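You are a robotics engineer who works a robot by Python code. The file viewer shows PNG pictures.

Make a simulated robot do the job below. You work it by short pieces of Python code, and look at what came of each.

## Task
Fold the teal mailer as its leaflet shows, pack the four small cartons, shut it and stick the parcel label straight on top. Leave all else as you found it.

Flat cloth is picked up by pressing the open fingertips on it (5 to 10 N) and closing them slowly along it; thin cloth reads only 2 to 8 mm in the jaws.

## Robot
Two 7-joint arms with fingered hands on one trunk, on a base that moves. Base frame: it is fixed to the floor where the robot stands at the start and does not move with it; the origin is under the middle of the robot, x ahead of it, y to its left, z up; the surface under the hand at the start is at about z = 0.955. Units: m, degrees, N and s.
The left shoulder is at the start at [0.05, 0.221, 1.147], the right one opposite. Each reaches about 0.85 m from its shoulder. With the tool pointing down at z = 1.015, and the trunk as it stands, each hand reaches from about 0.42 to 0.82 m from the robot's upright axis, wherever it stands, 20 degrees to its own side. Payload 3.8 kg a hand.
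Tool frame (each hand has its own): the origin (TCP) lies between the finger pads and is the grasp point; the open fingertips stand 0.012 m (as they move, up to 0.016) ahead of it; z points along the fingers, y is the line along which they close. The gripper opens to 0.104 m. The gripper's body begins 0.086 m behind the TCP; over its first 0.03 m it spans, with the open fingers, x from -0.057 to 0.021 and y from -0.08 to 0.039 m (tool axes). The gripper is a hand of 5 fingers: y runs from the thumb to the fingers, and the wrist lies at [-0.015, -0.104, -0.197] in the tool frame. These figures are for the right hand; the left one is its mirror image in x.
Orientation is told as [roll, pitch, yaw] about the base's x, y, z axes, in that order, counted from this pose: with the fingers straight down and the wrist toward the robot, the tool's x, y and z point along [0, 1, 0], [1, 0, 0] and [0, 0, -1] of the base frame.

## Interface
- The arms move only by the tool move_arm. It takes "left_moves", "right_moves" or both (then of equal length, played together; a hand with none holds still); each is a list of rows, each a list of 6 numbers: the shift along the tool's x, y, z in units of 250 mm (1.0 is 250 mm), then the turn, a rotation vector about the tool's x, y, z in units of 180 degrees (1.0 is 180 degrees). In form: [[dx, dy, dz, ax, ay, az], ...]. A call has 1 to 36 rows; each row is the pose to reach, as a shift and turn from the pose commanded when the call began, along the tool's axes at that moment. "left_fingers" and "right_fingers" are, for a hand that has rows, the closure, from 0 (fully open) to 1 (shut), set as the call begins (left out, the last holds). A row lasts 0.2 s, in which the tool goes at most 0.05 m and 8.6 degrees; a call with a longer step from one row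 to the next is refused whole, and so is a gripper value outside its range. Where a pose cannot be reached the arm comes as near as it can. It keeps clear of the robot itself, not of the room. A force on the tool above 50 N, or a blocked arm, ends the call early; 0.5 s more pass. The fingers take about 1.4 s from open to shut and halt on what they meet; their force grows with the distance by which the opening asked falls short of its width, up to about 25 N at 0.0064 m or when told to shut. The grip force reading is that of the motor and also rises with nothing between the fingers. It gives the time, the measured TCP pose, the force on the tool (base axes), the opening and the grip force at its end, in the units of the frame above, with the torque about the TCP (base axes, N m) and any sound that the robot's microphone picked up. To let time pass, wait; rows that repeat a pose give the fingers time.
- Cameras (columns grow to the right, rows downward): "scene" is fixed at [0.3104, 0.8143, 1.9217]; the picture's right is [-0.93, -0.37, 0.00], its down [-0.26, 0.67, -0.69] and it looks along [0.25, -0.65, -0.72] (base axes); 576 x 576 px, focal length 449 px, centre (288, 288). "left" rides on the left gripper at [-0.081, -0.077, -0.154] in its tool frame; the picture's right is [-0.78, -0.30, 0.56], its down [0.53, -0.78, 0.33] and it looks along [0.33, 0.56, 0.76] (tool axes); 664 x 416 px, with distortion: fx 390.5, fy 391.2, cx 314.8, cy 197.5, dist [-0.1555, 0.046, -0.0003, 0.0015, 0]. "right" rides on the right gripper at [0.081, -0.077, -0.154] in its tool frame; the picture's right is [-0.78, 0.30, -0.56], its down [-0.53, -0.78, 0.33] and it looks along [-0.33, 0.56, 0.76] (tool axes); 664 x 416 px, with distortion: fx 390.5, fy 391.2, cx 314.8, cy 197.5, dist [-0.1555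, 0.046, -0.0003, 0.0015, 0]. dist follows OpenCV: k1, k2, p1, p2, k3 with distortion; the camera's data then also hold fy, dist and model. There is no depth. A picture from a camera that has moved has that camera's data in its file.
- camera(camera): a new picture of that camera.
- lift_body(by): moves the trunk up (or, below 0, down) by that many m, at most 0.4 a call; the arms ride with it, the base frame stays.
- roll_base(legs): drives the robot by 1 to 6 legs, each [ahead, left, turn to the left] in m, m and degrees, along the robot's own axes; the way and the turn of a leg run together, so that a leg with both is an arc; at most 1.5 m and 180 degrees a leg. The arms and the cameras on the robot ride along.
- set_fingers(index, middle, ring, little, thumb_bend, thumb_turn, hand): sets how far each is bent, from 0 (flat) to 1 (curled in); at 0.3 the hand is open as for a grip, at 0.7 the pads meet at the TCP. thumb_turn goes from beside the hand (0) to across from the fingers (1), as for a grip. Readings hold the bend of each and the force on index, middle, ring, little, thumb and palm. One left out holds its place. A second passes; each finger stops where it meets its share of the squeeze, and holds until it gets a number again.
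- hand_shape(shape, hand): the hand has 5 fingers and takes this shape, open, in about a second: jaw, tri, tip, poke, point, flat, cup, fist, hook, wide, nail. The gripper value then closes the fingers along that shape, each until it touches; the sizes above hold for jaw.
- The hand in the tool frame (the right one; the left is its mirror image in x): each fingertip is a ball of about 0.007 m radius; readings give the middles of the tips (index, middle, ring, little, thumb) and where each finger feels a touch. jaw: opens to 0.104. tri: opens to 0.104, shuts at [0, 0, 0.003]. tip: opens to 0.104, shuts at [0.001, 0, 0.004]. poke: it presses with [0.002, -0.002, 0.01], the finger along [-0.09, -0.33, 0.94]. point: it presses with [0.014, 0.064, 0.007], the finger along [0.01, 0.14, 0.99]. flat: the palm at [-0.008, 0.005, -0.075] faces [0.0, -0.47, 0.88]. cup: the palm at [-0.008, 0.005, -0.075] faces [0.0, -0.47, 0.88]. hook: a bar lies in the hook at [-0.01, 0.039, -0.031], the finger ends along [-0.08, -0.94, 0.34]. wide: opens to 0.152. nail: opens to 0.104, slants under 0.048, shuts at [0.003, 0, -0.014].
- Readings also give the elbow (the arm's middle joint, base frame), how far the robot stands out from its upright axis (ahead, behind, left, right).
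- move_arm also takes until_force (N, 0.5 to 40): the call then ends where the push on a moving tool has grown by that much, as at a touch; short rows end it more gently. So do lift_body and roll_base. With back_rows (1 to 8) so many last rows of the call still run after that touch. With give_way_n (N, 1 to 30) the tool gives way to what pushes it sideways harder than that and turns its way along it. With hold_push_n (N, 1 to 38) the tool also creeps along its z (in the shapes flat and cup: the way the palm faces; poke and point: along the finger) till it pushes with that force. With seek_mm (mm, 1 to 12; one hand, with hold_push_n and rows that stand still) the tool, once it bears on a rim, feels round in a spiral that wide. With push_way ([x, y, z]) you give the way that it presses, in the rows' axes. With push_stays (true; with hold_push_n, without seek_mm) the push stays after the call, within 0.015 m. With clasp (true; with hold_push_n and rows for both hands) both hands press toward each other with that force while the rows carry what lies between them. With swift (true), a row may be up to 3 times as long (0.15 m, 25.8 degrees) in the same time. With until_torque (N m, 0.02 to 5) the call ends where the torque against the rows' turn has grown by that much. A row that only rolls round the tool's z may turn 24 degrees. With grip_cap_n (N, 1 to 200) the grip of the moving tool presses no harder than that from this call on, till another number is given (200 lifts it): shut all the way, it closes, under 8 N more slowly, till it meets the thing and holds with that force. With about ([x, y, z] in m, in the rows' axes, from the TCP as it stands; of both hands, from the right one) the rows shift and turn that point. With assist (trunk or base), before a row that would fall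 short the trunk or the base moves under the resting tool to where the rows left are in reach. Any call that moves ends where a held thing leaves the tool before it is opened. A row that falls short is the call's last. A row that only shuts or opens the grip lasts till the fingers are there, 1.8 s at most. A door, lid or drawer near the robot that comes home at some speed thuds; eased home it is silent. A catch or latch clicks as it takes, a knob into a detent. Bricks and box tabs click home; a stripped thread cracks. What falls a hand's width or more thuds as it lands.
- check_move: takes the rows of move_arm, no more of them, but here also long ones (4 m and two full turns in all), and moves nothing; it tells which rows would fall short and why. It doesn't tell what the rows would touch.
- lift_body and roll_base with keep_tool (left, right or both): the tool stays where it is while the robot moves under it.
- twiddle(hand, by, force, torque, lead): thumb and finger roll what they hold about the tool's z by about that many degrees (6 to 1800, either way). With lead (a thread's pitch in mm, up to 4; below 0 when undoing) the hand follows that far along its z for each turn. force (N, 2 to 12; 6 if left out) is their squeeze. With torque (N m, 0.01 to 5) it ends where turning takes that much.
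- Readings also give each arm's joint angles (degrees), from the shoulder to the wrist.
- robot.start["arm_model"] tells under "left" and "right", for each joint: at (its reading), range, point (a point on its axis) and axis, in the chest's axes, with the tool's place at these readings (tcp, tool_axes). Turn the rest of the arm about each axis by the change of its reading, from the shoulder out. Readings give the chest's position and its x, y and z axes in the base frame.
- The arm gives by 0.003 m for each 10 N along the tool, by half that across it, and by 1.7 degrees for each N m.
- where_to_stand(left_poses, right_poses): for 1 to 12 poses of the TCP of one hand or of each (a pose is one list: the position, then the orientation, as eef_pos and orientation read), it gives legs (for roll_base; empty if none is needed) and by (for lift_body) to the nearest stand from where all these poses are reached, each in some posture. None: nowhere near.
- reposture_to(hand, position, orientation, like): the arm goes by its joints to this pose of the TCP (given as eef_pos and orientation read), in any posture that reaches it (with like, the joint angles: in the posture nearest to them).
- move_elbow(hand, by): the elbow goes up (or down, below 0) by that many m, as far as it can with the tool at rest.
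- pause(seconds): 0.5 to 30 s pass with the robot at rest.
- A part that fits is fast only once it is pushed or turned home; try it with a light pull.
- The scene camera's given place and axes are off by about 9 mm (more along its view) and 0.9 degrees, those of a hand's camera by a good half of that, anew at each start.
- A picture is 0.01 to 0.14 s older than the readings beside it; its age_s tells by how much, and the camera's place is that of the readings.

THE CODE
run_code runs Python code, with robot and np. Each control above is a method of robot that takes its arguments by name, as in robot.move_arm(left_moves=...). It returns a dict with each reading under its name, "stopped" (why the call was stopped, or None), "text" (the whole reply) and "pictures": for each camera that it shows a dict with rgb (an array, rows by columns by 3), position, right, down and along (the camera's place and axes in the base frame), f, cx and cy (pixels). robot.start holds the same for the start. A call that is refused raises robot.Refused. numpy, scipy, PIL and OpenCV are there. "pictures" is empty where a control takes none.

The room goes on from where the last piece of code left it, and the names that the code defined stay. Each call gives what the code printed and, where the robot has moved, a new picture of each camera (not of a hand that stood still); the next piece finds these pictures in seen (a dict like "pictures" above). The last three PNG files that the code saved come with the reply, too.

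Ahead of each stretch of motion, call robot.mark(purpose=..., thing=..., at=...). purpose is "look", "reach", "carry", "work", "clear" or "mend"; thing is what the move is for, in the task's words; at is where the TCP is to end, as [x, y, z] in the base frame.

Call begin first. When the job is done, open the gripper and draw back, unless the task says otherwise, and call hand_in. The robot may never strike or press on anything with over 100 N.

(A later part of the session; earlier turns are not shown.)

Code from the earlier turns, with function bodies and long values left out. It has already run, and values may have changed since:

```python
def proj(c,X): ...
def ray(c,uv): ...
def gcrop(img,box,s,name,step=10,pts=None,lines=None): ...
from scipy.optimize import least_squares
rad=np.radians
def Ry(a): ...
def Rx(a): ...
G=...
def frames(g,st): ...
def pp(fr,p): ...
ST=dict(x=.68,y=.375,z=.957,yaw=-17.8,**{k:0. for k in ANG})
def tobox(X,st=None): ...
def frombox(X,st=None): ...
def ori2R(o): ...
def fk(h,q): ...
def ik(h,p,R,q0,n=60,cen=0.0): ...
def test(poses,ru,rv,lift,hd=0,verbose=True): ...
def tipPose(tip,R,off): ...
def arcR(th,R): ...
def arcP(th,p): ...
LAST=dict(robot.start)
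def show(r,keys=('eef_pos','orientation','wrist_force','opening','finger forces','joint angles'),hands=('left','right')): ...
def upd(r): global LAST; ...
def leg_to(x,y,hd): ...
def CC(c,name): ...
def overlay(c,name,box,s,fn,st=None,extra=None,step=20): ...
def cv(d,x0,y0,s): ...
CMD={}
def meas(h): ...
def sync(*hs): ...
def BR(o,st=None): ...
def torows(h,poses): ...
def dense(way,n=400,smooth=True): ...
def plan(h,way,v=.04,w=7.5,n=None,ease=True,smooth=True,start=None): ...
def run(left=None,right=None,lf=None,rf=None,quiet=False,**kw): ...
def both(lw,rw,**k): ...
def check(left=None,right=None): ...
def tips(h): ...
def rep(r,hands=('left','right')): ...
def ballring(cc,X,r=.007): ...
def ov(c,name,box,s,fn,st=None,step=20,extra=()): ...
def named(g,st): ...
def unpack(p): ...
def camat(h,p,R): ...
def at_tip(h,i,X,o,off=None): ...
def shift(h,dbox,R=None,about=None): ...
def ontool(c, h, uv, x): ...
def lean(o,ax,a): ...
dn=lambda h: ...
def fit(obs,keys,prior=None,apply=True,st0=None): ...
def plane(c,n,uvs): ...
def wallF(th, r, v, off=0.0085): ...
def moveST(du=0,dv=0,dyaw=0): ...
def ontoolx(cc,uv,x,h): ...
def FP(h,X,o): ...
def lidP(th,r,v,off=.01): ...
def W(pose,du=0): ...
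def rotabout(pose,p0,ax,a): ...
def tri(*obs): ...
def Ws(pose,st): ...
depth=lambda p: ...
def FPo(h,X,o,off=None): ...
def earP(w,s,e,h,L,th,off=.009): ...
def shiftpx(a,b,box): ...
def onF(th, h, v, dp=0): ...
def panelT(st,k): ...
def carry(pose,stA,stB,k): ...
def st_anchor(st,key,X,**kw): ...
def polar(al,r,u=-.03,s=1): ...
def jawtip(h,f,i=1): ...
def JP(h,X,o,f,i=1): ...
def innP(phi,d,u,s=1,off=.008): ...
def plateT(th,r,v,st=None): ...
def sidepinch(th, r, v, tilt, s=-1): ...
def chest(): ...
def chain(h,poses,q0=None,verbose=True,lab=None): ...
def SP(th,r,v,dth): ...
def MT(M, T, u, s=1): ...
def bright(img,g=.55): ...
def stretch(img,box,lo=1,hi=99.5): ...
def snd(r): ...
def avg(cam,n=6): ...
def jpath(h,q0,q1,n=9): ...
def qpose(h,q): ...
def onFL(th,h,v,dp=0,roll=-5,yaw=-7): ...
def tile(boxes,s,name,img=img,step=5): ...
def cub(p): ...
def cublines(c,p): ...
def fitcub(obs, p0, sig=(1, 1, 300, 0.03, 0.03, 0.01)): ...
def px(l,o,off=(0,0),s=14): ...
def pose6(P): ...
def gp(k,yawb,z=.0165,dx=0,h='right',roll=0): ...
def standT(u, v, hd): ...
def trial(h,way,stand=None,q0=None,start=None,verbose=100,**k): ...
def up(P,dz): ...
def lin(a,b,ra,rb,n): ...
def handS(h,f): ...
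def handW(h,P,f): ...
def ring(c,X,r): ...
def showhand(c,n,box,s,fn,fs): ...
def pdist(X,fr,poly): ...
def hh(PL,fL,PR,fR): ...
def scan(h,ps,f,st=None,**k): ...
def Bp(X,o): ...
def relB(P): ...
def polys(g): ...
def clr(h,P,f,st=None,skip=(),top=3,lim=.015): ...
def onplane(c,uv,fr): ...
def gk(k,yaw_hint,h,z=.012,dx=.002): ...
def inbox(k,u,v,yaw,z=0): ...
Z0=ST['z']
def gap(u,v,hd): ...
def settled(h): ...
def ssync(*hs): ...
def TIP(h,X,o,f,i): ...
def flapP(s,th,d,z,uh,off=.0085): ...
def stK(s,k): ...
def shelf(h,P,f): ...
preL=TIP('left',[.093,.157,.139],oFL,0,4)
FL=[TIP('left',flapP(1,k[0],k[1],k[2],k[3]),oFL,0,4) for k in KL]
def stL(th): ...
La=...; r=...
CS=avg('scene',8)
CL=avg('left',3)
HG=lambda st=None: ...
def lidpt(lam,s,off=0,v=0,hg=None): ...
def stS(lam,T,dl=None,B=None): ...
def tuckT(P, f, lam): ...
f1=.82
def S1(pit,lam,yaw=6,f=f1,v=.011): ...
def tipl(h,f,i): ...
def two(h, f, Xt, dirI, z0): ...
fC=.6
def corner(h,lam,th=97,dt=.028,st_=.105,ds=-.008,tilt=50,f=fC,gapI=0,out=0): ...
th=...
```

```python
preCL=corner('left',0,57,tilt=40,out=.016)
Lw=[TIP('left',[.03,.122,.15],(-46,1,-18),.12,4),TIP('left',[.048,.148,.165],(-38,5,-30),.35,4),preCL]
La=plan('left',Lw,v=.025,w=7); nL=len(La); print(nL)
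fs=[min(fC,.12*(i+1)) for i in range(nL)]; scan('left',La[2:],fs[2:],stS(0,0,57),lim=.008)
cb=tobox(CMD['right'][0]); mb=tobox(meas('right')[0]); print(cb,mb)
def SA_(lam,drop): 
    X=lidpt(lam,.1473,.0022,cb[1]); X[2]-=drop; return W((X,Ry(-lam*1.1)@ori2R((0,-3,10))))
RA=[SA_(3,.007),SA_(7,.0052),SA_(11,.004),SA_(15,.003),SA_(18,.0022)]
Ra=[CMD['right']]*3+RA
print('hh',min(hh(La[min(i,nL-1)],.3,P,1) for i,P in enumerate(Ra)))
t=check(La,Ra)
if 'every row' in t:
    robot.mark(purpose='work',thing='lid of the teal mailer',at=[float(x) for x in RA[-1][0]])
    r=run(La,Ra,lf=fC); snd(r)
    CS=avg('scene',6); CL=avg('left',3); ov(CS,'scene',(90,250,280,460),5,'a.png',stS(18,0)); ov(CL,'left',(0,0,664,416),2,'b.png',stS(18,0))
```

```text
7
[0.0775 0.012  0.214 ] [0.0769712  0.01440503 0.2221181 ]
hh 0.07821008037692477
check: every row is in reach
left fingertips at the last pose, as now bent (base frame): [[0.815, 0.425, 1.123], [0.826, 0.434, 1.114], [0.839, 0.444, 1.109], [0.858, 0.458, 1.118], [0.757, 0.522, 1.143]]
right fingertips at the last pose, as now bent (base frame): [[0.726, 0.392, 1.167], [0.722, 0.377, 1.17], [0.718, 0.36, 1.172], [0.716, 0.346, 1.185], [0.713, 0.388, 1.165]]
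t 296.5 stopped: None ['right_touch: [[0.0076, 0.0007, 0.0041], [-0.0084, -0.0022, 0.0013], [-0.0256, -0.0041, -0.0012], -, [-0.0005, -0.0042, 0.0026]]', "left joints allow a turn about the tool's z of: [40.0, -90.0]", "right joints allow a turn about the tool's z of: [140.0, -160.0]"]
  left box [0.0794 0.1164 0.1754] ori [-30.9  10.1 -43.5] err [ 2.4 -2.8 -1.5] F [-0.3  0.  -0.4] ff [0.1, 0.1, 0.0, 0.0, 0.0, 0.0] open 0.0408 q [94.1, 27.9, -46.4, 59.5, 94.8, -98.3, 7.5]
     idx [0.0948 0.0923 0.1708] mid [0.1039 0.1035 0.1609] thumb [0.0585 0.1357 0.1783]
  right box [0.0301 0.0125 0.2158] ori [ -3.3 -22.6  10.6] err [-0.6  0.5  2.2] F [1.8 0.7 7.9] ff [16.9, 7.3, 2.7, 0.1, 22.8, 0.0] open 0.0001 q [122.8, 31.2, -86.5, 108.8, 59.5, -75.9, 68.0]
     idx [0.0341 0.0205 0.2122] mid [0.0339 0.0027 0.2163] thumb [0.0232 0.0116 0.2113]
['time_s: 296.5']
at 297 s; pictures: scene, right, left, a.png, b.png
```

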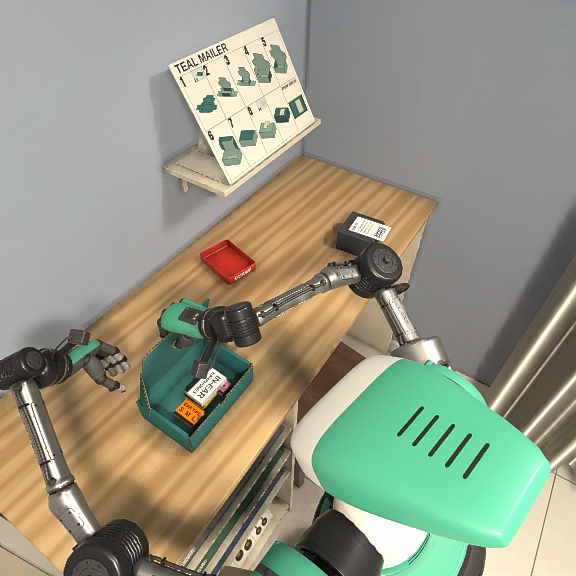

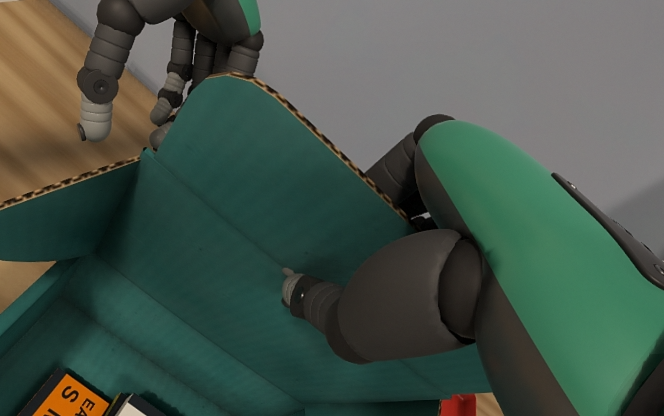

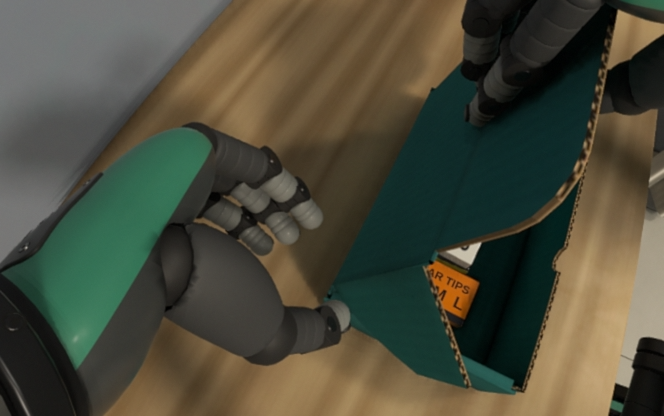

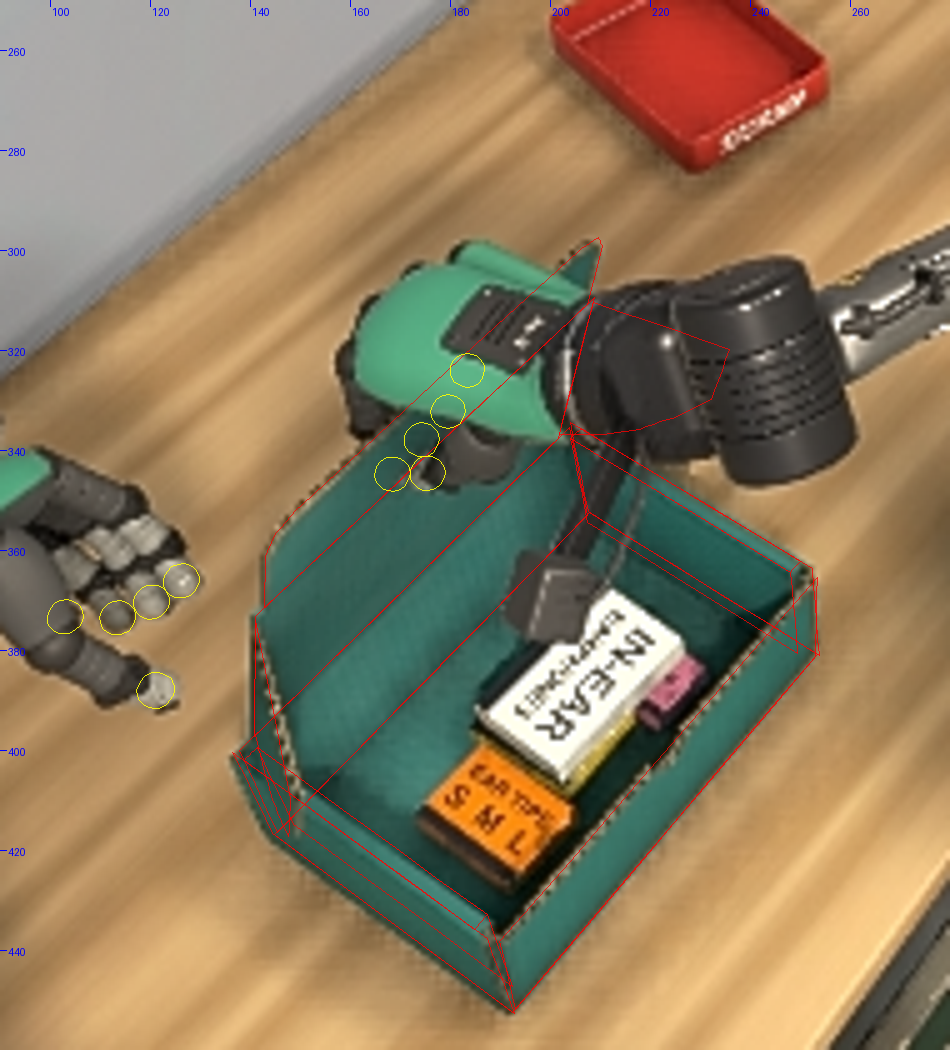

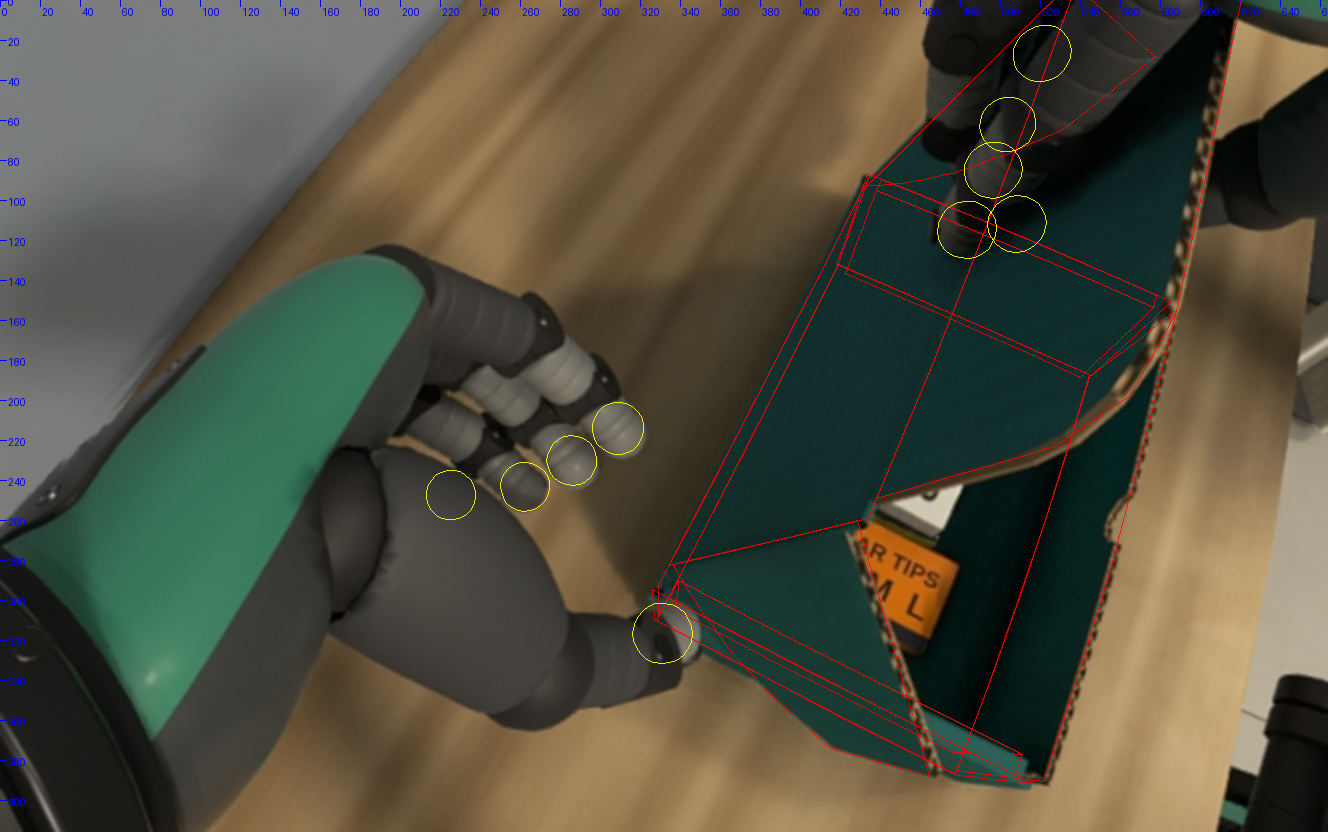

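```python
print({k:LAST[k] for k in LAST if 'moment' in k or 'torque' in k})
CR=avg('right',3); gcrop(bright(CR['rgb'],.6),(0,180,200,330),5,'a.png',20)
gcrop(bright(CL['rgb'],.6),(300,230,480,400),5,'b.png',20)
```

```text
{'left_moment': [0.03, -0.02, -0.02], 'right_moment': [-0.03, 0.01, 0.0]}
at 297 s; pictures: a.png, b.png
```

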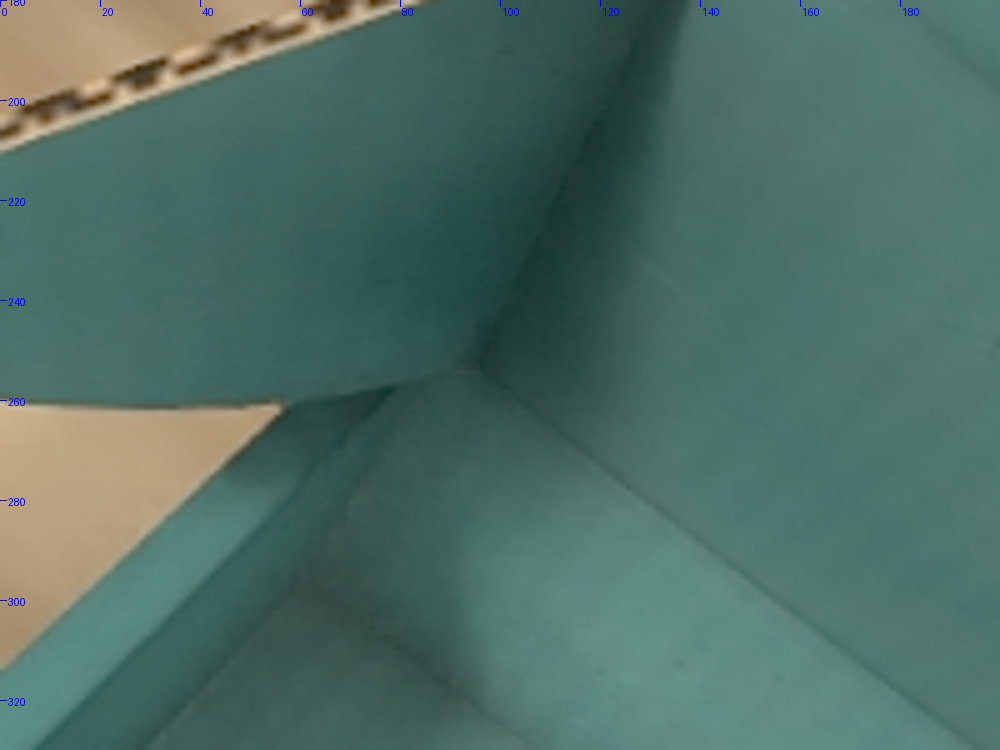

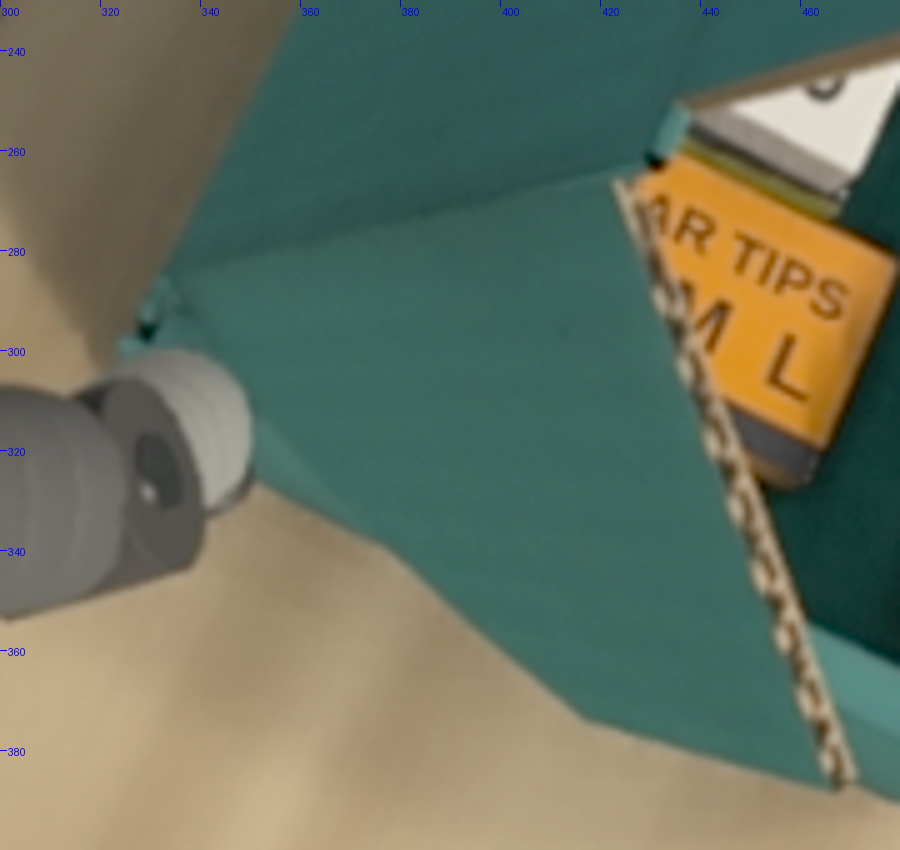

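```python
def S1(pit,lam,yaw=6,f=f1,v=.011): return TIP('right',lidpt(lam,G['ll']-.003,-.0085,v),(0,pit,yaw),f,4)
RB=[S1(-24,17.5,10),S1(-28,14,9),S1(-34,10,8),S1(-41,6,7),S1(-48,3),S1(-55,1),S1(-62,0),S1(-69,0),S1(-75,0)]
for P,l in zip(RB,(17.5,14,10,6,3,1,0,0,0)):
    t=tuckT(P,f1,l); print(tobox(P[0]).round(4),t,round(hh(CMD['left'],fC,P,f1),3),clr('right',P,f1,stS(l,t[0] if t else 0),skip=('T',),lim=.005))
w,qs=chain('right',RB,verbose=2); t=check(None,RB)
if 'every row' in t:
    robot.mark(purpose='work',thing='tuck flap of the teal mailer',at=[float(x) for x in RB[-1][0]])
    r=run(None,RB,rf=f1); snd(r)
    CS=avg('scene',6); CL=avg('left',3); ov(CS,'scene',(90,250,280,460),5,'a.png',stS(0,52)); ov(CL,'left',(0,0,664,416),2,'b.png',stS(0,52))
```

```text
[0.0385 0.0136 0.2158] (-1, np.str_('palm')) 0.078 [('lid:tip4', 0), ('lid:th', 5)]
[0.0459 0.0132 0.2196] (5, np.str_('palm')) 0.076 [('lid:tip4', 0)]
[0.0543 0.0128 0.2236] (13, np.str_('palm')) 0.074 [('lid:tip4', 0)]
[0.0624 0.0124 0.2271] (21, np.str_('palm')) 0.073 [('lid:tip4', 0)]
[0.068  0.012  0.2294] (29, np.str_('palm')) 0.074 [('lid:tip4', 0)]
[0.0711 0.0118 0.231 ] (32, np.str_('f0')) 0.075 [('lid:tip4', 0)]
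[0.0716 0.0116 0.232 ] (40, np.str_('f0')) 0.076 [('lid:tip4', 0)]
[0.0695 0.0114 0.2326] (46, np.str_('f0')) 0.079 [('lid:tip4', 0)]
[0.0677 0.0112 0.2329] (51, np.str_('f0')) 0.08 [('lid:tip4', 0)]
   0 err 0.000 0.0 [118.  32. -82. 109.  56. -75.  67.] elbow [-0.24 -0.33  0.28] wrist [-0.13 -0.03  0.35]
   2 err 0.000 0.0 [112.  33. -80. 112.  41. -76.  72.] elbow [-0.23 -0.34  0.25] wrist [-0.14 -0.03  0.33]
   4 err 0.000 0.0 [104.  33. -78. 117.  19. -76.  78.] elbow [-0.23 -0.34  0.22] wrist [-0.15 -0.03  0.28]
   6 err 0.000 0.0 [ 91.  33. -75. 120.  -6. -74.  80.] elbow [-0.23 -0.34  0.16] wrist [-0.15 -0.03  0.23]
   8 err 0.000 0.0 [ 76.  32. -70. 120. -30. -69.  81.] elbow [-0.24 -0.33  0.1 ] wrist [-0.15 -0.03  0.18]
check: every row is in reach
right fingertips at the last pose, as now bent (base frame): [[0.763, 0.384, 1.192], [0.757, 0.368, 1.191], [0.754, 0.351, 1.189], [0.741, 0.337, 1.195], [0.757, 0.379, 1.181]]
t 298.8 stopped: None ['left_touch: [[-0.0081, 0.0253, 0.0082], -, -, -, -]', 'right_touch: [-, -, -, [-0.0478, 0.019, -0.0583], [-0.0062, -0.0189, 0.0107]]', "right joints allow a turn about the tool's z of: [120.0, -220.0]"]
  right box [0.0676 0.0132 0.23  ] ori [  0.  -74.3   6.7] err [-0.1  2.  -2.9] F [-2.  -0.2 -0.2] ff [0.1, 0.1, 0.0, 3.0, 5.4, 0.0] open 0.0214 q [111.3, 33.3, -102.8, 120.2, -17.4, -79.5, 105.4]
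     idx [0.0744 0.0198 0.2466] mid [0.0756 0.0035 0.2428] thumb [0.0649 0.0121 0.2118]
['time_s: 298.8']
at 299 s; pictures: scene, right, a.png, b.png
```

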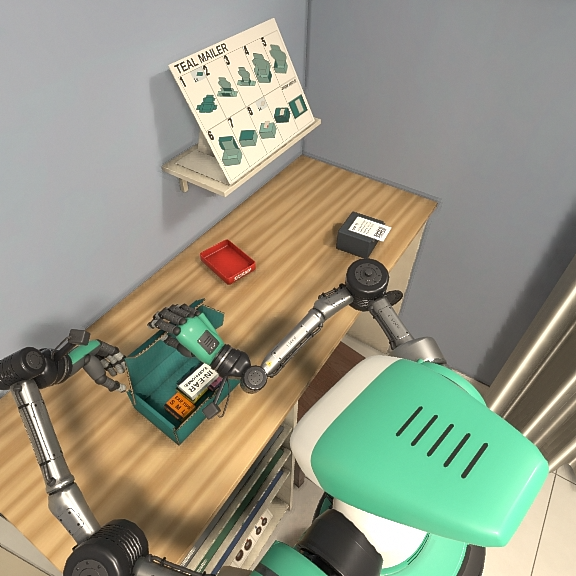

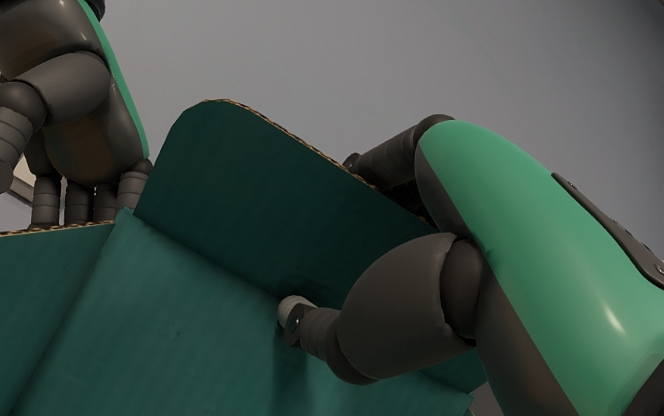

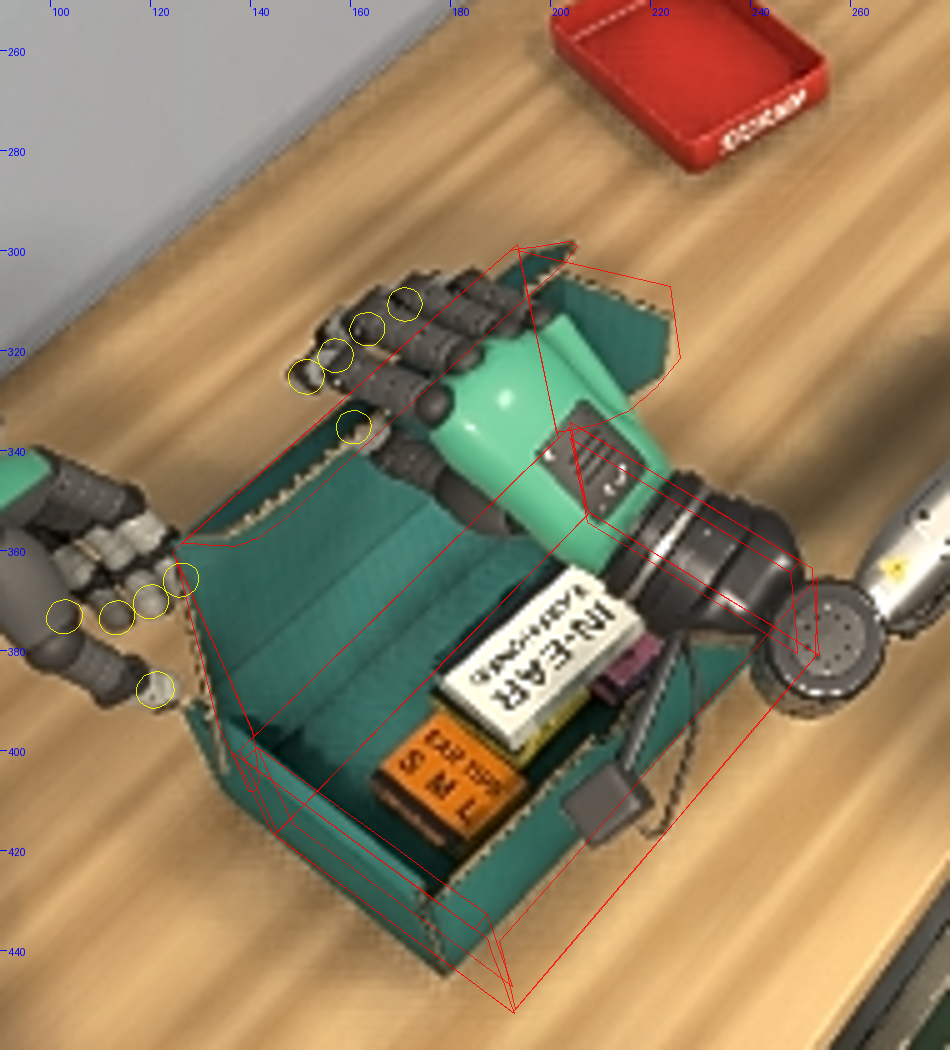

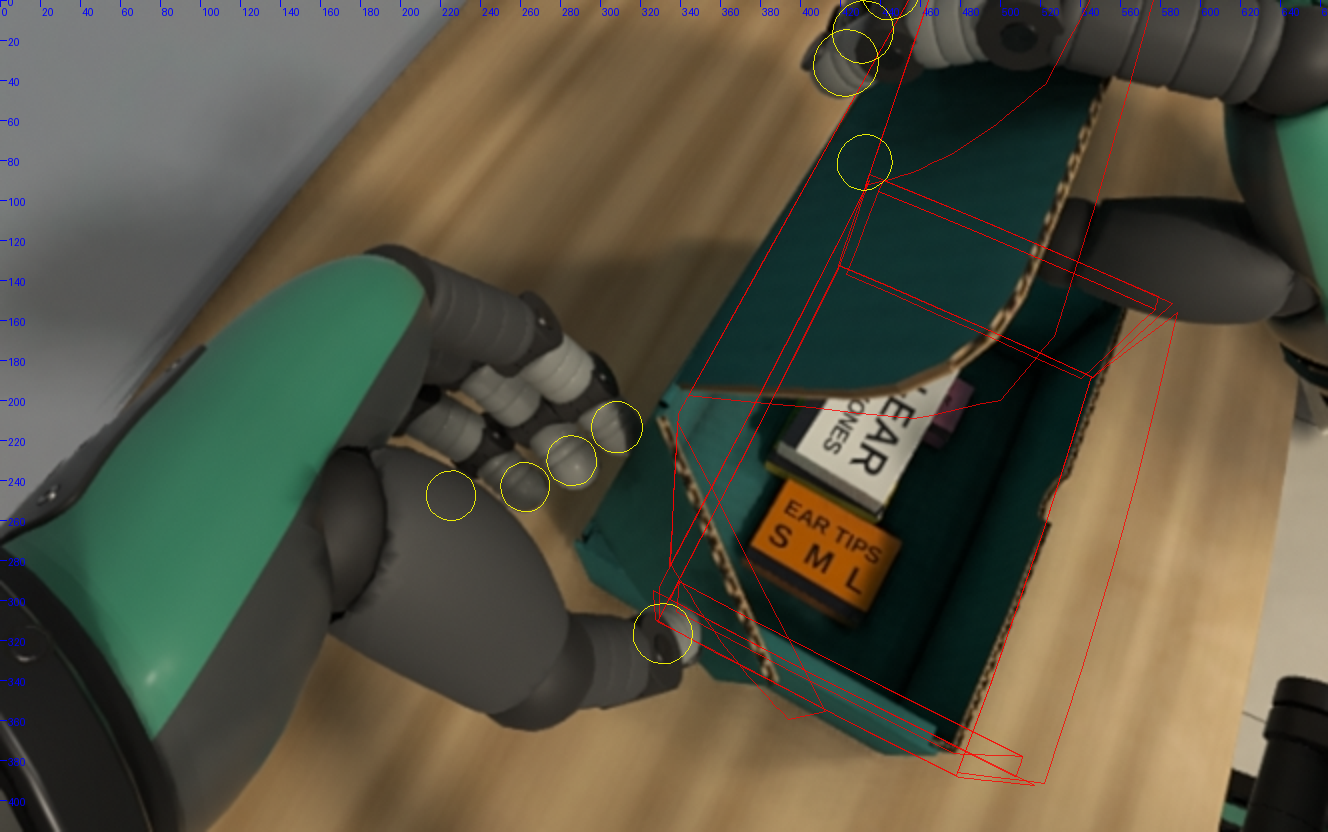

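```python
CR=avg('right',3)
gcrop(bright(CS['rgb'],.6),(90,270,260,460),7,'a.png',10)
gcrop(bright(CL['rgb'],.6),(260,0,600,400),3,'b.png',20)
gcrop(bright(CR['rgb'],.6),(0,60,520,416),2,'c.png',20)
```

```text
at 299 s; pictures: a.png, b.png, c.png
```

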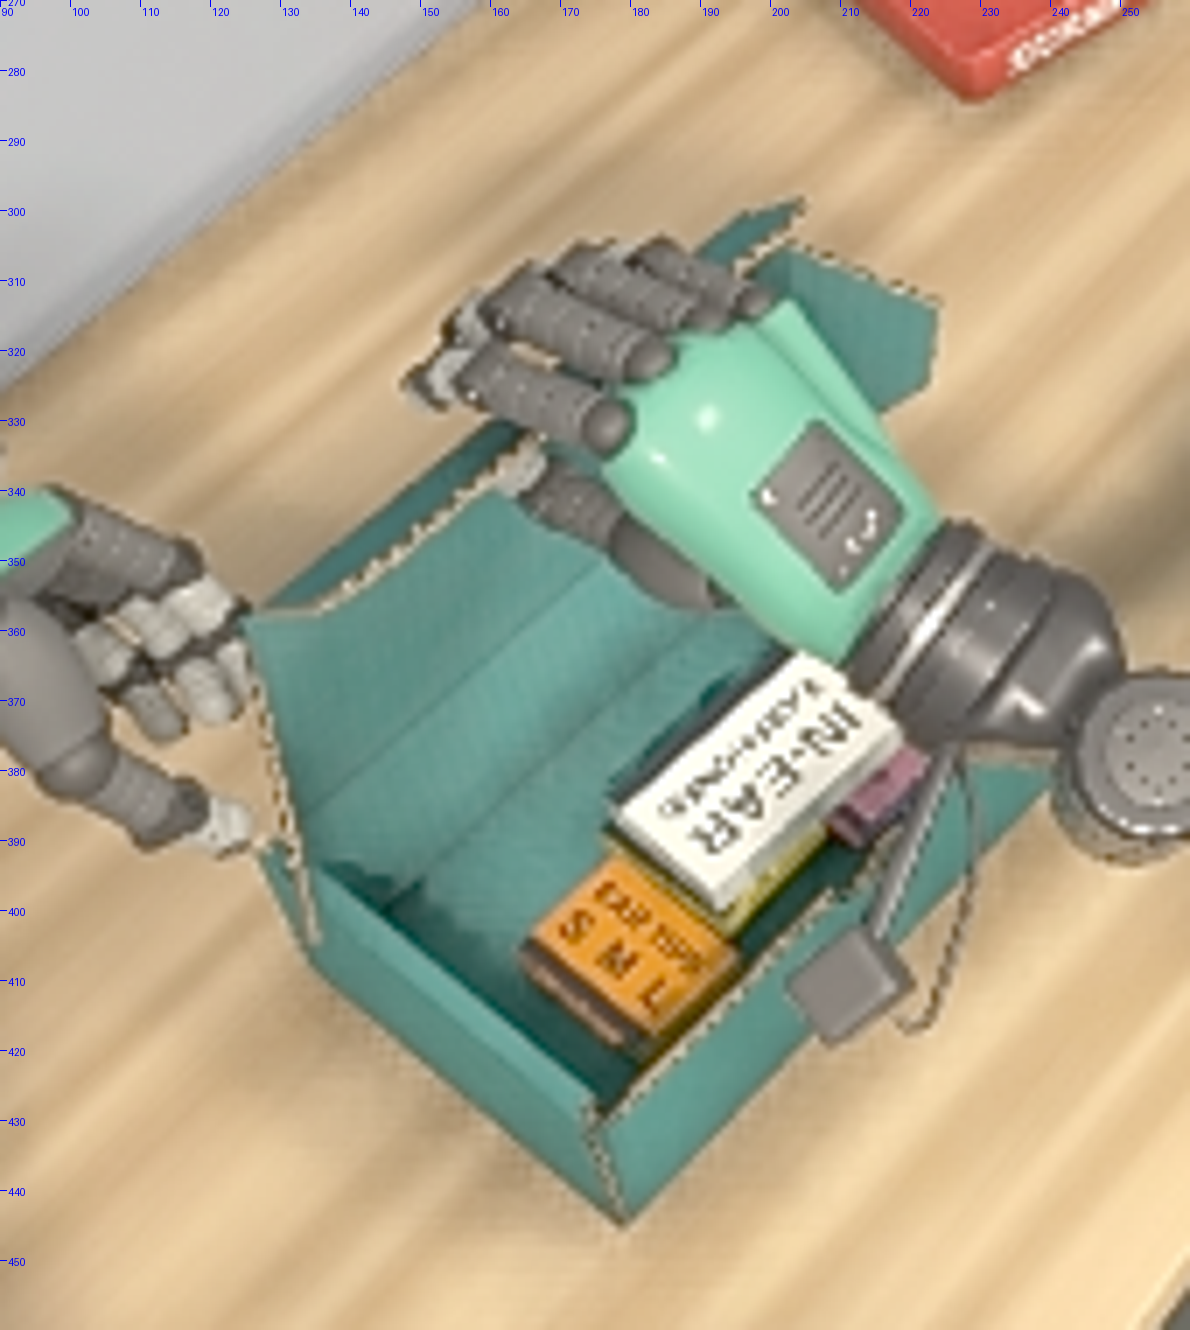

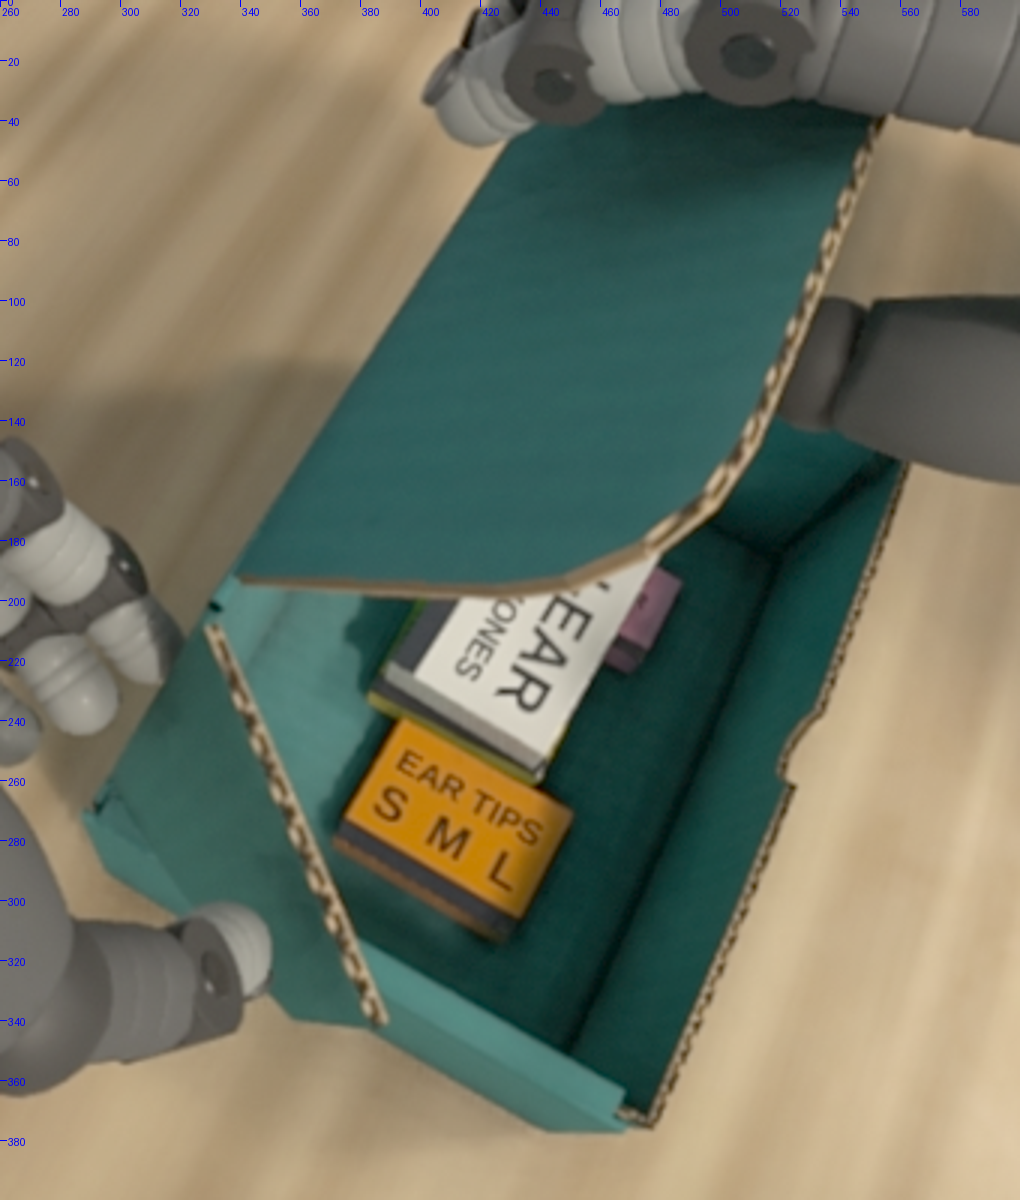

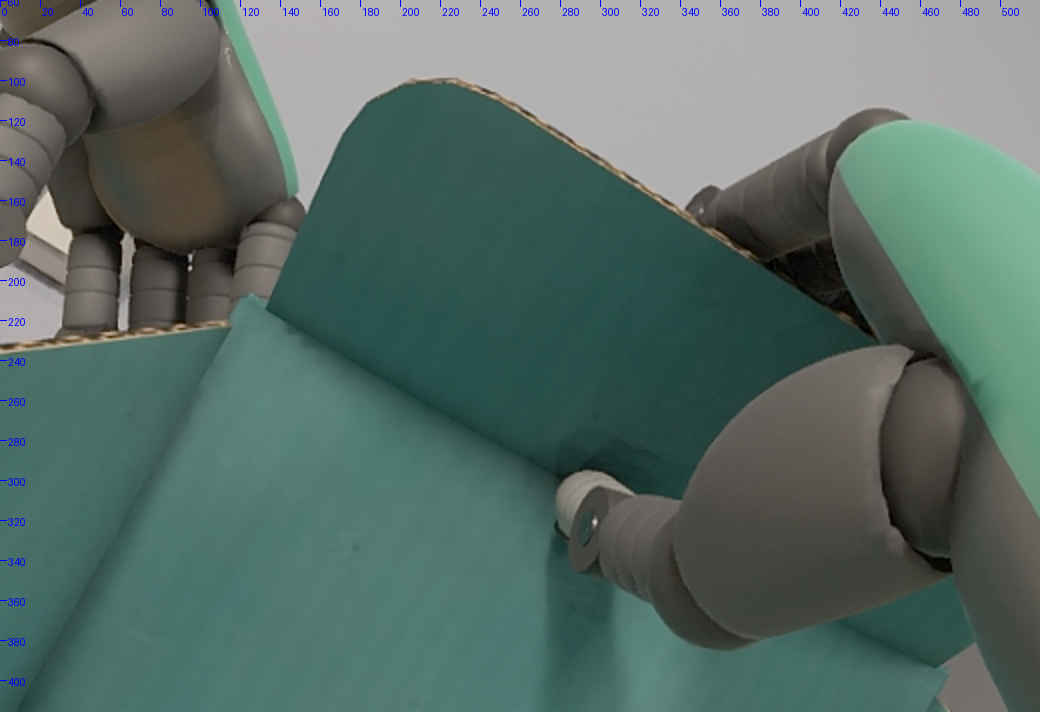

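```python
def fit2(obs,lines,keys,st0=None,apply=True):
    # lines: (cam name, picture, panel, (p,q) in panel coords, pixels on that edge)
    st0=dict(st0 or ST)
    def res(p):
        st=dict(st0); st.update(zip(keys,p)); N=named(G,st); F=frames(G,st); r=[]
        for n,c,o in obs: r+=list(((proj(CC(c,n),[N[k] for k in o])-np.array(list(o.values())))/(0.6 if n=='scene' else 2.0)).ravel())
        for n,c,k,(a,b),pix in lines:
            cc=CC(c,n); A=pp(F[k],a)-cc['position']; B=pp(F[k],b)-cc['position']; m=np.cross(A,B); m/=np.linalg.norm(m)
            r+=list(ray(cc,pix)@m*cc['f']/(0.6 if n=='scene' else 2.0))
        for k,v in zip(keys,p): r.append((v-st0[k])/(.2 if k in 'xyz' else (3 if k=='B' else 200)))
        return np.array(r)
    s=least_squares(res,[st0[k] for k in keys],x_scale=[.001 if k in 'xyz' else 1 for k in keys]); sd=np.sqrt(np.diag(np.linalg.inv(s.jac.T@s.jac)))
    print('fit rms %.2f'%np.sqrt(np.mean(s.fun**2)),{k:'%.4f+-%.4f'%(v,e) if k in 'xyz' else '%.1f+-%.1f'%(v,e) for k,v,e in zip(keys,s.x,sd)})
    st=dict(st0); st.update(zip(keys,map(float,s.x)))
    if apply: ST.update(st)
    return st
TE=((G['ht'],-.07),(G['ht'],.07)); TC_=((0,-.07),(0,.07))
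o=cv({'d1R':(940,303),'d2R':(929,380),'baseFL':(622,1227),'baseBL':(313,965),'topFL':(598,1125),'lid1L':(243,615),'outBL':(255,853)},90,270,7)
oL=cv({'d1L':(381,1022),'d2L':(293,1016),'topFL':(653,1125),'outFL':(628,1131),'baseFL':(545,1131),'outBL':(84,817),'lid1L':(226,583),'nL':(793,786)},260,0,3)
oR=cv({'lid1L':(247,295),'lid1R':(949,671)},0,60,2)
lines=[('left',CL,'T',TE,px([(879,125),(770,402)],(260,0),s=3)),('right',CR,'T',TE,px([(520,112),(700,225),(870,335)],(0,60),s=2))]
s0=stS(12,38); s0['x']+=.03
st=fit2([('scene',CS,o),('left',CL,oL),('right',CR,oR)],lines,['x','y','z','yaw','roll','pitch','F','B','lid','dR','dL','T'],st0=s0,apply=False)
ov(CL,'left',(0,0,664,416),2,'b.png',st)
```

```text
fit rms 0.74 {'x': '0.7170+-0.0008', 'y': '0.3761+-0.0006', 'z': '0.9574+-0.0008', 'yaw': '-15.7+-0.2', 'roll': '0.7+-0.2', 'pitch': '0.5+-0.6', 'F': '85.6+-0.8', 'B': '90.1+-1.3', 'lid': '12.2+-1.9', 'dR': '57.8+-1.2', 'dL': '59.6+-0.8', 'T': '36.2+-1.2'}
at 299 s; pictures: b.png
```

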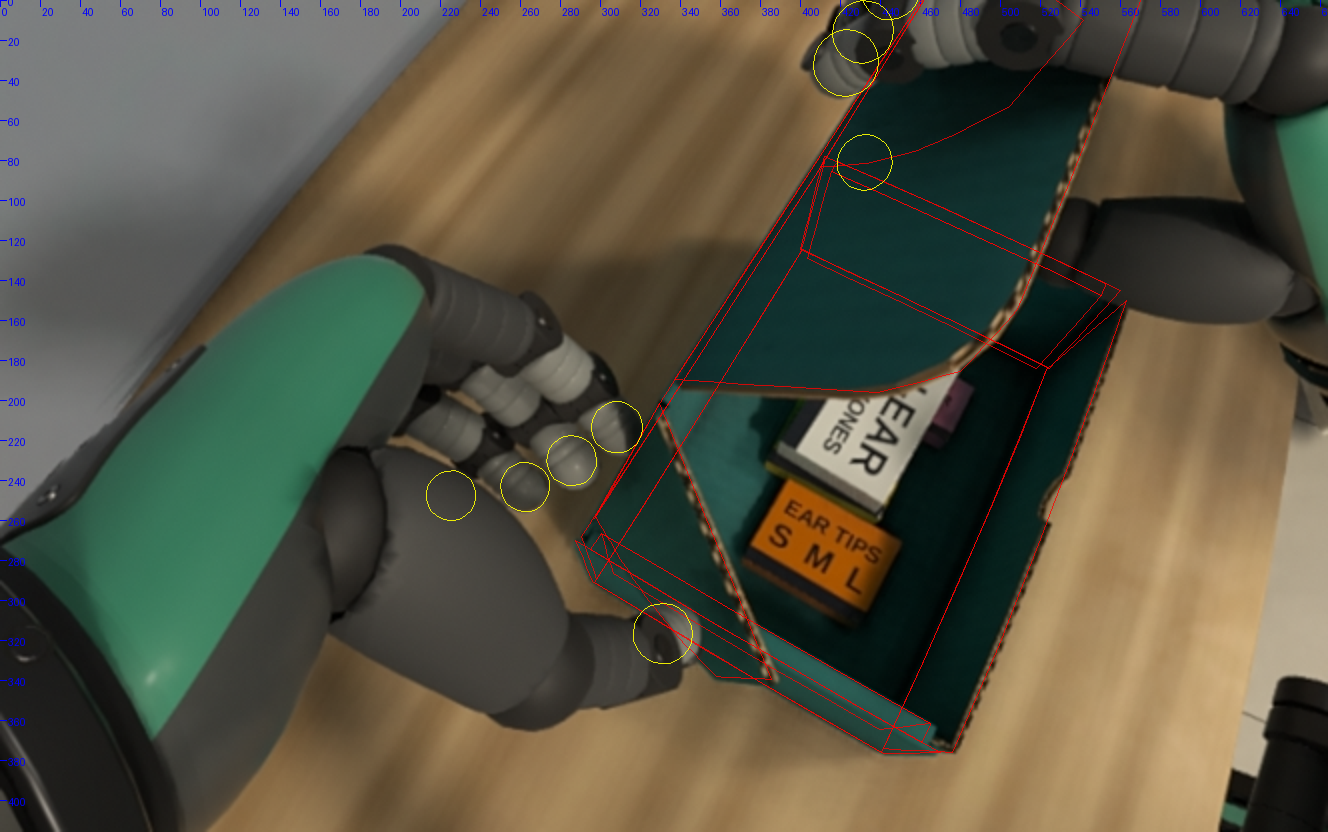

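```python
st['z']=Z0; st['roll']=st['pitch']=0; ST.update(st); ST['dL']=58
ssync('left'); print(relB(CMD['right']),relB(meas('right')))
def edge(lam,T,v=0): t=rad(lam+T); return lidpt(lam,G['ll'],0,v)+G['ht']*np.array([-np.sin(t),0,np.cos(t)])
Pm=meas('right'); Ew=Pm[0]+Pm[1]@np.array([-.0478,.019,-.0583]); print('contact',tobox(Ew).round(4),edge(12.3,36.2).round(4))
vE=tobox(Ew)[1]
def S2(lam,T,pit,Et,yaw=6): R=ori2R((0,pit,yaw)); return W((edge(lam,T,vE)-R@np.array(Et),R))
K2=[(9,40,-74,(-.0478,.020,-.058),.7),(4,47,-73,(-.0478,.021,-.058),.6),(-1,56,-72,(-.0478,.022,-.058),.5),(-5,66,-71,(-.0478,.023,-.058),.4),(-8,76,-70,(-.0478,.024,-.058),.3),(-10,86,-70,(-.0478,.025,-.058),.2),(-12,95,-70,(-.0478,.025,-.058),.1),(-13,102,-71,(-.0478,.026,-.058),0),(-13,106,-72,(-.0478,.026,-.058),0)]
RC=[S2(*k[:4]) for k in K2]
for k,P in zip(K2,RC): print(k[:2],tobox(P[0]).round(4),clr('right',P,k[4],stS(k[0],k[1]),lim=.006,top=4))
La=plan('left',[shift('left',[.008,.03,0]),shift('left',[.012,.068,0])],v=.025)
print([clr('left',La[-1],fC,stS(k[0],k[1]),lim=.02,top=1) for k in K2[::2]])
w,qs=chain('right',RC,verbose=2); check(La,RC)
```

```text
left settled-CMD [ 2.7 -2.1  0.1] meas-CMD [ 2.8 -2.7 -1.5]
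(array([0.03834978, 0.01093753, 0.23289449]), array([ 4.77083202e-15, -7.50000000e+01,  8.82837348e+00])) (array([0.03811045, 0.01290188, 0.2300181 ]), array([-2.38541601e-15, -7.43000000e+01,  9.48403221e+00]))
contact [-0.0043 -0.0426  0.2641] [-0.0082  0.      0.2609]
(9, 40) [0.0445 0.0101 0.2268] [('T:f0', -4), ('T:f1', -4), ('T:f2', -3), ('T:f3', 0)]
(4, 47) [0.0545 0.01   0.2245] [('T:f1', -4), ('T:f0', -4), ('T:f2', -3), ('T:f3', 0)]
(-1, 56) [0.0631 0.0099 0.2192] [('T:f1', -4), ('T:f0', -4), ('T:f2', -4), ('T:f3', 0)]
(-5, 66) [0.0683 0.0098 0.2108] [('T:f1', -4), ('T:f0', -4), ('T:f2', -4), ('T:f3', 0)]
(-8, 76) [0.0711 0.0097 0.2005] [('T:f1', -4), ('T:f0', -4), ('T:f2', -4), ('T:f3', 0)]
(-10, 86) [0.0727 0.0097 0.1897] [('T:f1', -5), ('T:f2', -4), ('T:f0', -4), ('T:f3', 0)]
(-12, 95) [0.0761 0.0097 0.1804] [('T:f1', -4), ('T:f2', -4), ('T:f0', -3), ('T:f3', 1)]
(-13, 102) [0.0784 0.0097 0.1725] [('T:f2', -4), ('T:f1', -4), ('T:f0', -3), ('T:f3', 1)]
(-13, 106) [0.0793 0.0098 0.1685] [('T:f2', -4), ('T:f1', -4), ('T:f0', -3), ('T:tip1', 1)]
[[], [], [], [], []]
   0 err 0.000 0.0 [ 96.  33. -89. 118. -23. -79.  94.] elbow [-0.23 -0.35  0.18] wrist [-0.17 -0.03  0.18]
   2 err 0.000 0.0 [ 81.  30. -74. 115. -27. -71.  83.] elbow [-0.24 -0.34  0.12] wrist [-0.15 -0.03  0.18]
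   4 err 0.000 0.0 [ 72.  27. -67. 114. -29. -67.  77.] elbow [-0.25 -0.33  0.08] wrist [-0.15 -0.03  0.17]
   6 err 0.000 0.0 [ 64.  25. -62. 112. -34. -63.  75.] elbow [-0.26 -0.32  0.04] wrist [-0.14 -0.03  0.15]
   8 err 0.000 0.0 [ 59.  23. -59. 111. -41. -59.  75.] elbow [-0.27 -0.31  0.02] wrist [-0.14 -0.03  0.13]
check: every row is in reach
left fingertips at the last pose, as now bent (base frame): [[0.828, 0.512, 1.128], [0.839, 0.522, 1.12], [0.852, 0.53, 1.114], [0.87, 0.54, 1.117], [0.802, 0.562, 1.136]]
right fingertips at the last pose, as now bent (base frame): [[0.805, 0.37, 1.14], [0.801, 0.354, 1.138], [0.796, 0.338, 1.139], [0.783, 0.325, 1.147], [0.793, 0.365, 1.107]]
at 299 s; pictures: scene
```

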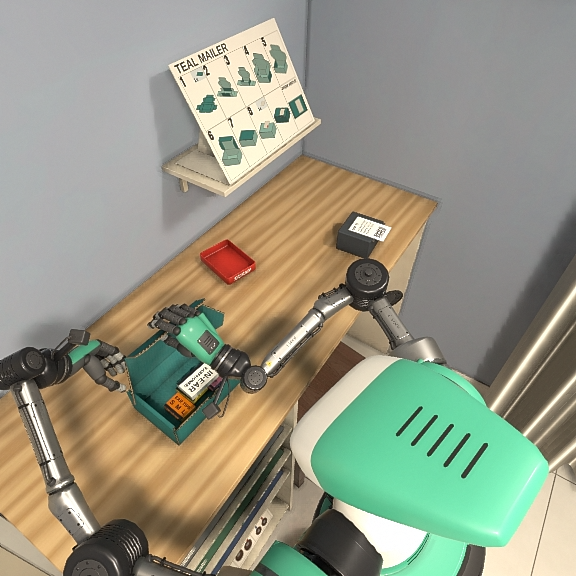

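```python
print(tobox(LAST['right_elbow']).round(2) if 'right_elbow' in LAST else [k for k in LAST if 'elbow' in k])
Ra=[CMD['right']]+RC[:8]
robot.mark(purpose='work',thing='tuck flap of the teal mailer',at=[float(x) for x in Ra[-1][0]])
r=run(La,Ra,rf=0); snd(r)
CS=avg('scene',6); CL=avg('left',3); CR=avg('right',3); ov(CS,'scene',(90,250,280,460),5,'a.png',stS(-13,104)); ov(CL,'left',(0,0,664,416),2,'b.png',stS(-13,104))
```

```text
[-0.24 -0.35  0.24]
t 301.3 stopped: None ['right_touch: [[0.009, 0.0332, -0.0468], -, -, [-0.0489, 0.029, -0.0581], -]', "left joints allow a turn about the tool's z of: [30.0, -100.0]", "right joints allow a turn about the tool's z of: [150.0, -200.0]"]
  left box [0.0518 0.1855 0.1756] ori [-30.9  10.1 -40.6] err [-5.3  0.4 -1.4] F [-0.8 -0.4  0.4] ff [0.1, 0.1, 0.0, 0.1, 0.0, 0.1] open 0.0413 q [95.7, 31.1, -44.6, 52.1, 94.5, -102.9, -1.0]
     idx [0.0685 0.1621 0.1706] mid [0.0769 0.1739 0.1611] thumb [0.0299 0.2037 0.1785]
  right box [0.0781 0.011  0.1708] ori [ -0.3 -70.9   6.4] err [-0.3  1.3 -1.7] F [-1.1  0.4  2.5] ff [2.4, 0.0, 0.0, 0.3, 0.0, 0.0] open 0.1037 q [106.1, 29.1, -105.9, 111.2, -19.7, -78.9, 108.4]
     idx [0.0995 0.0203 0.2259] mid [0.1021 0.0031 0.2259] thumb [0.0586 0.0084 0.1138]
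['time_s: 301.3']
at 301 s; pictures: scene, right, left, a.png, b.png
```

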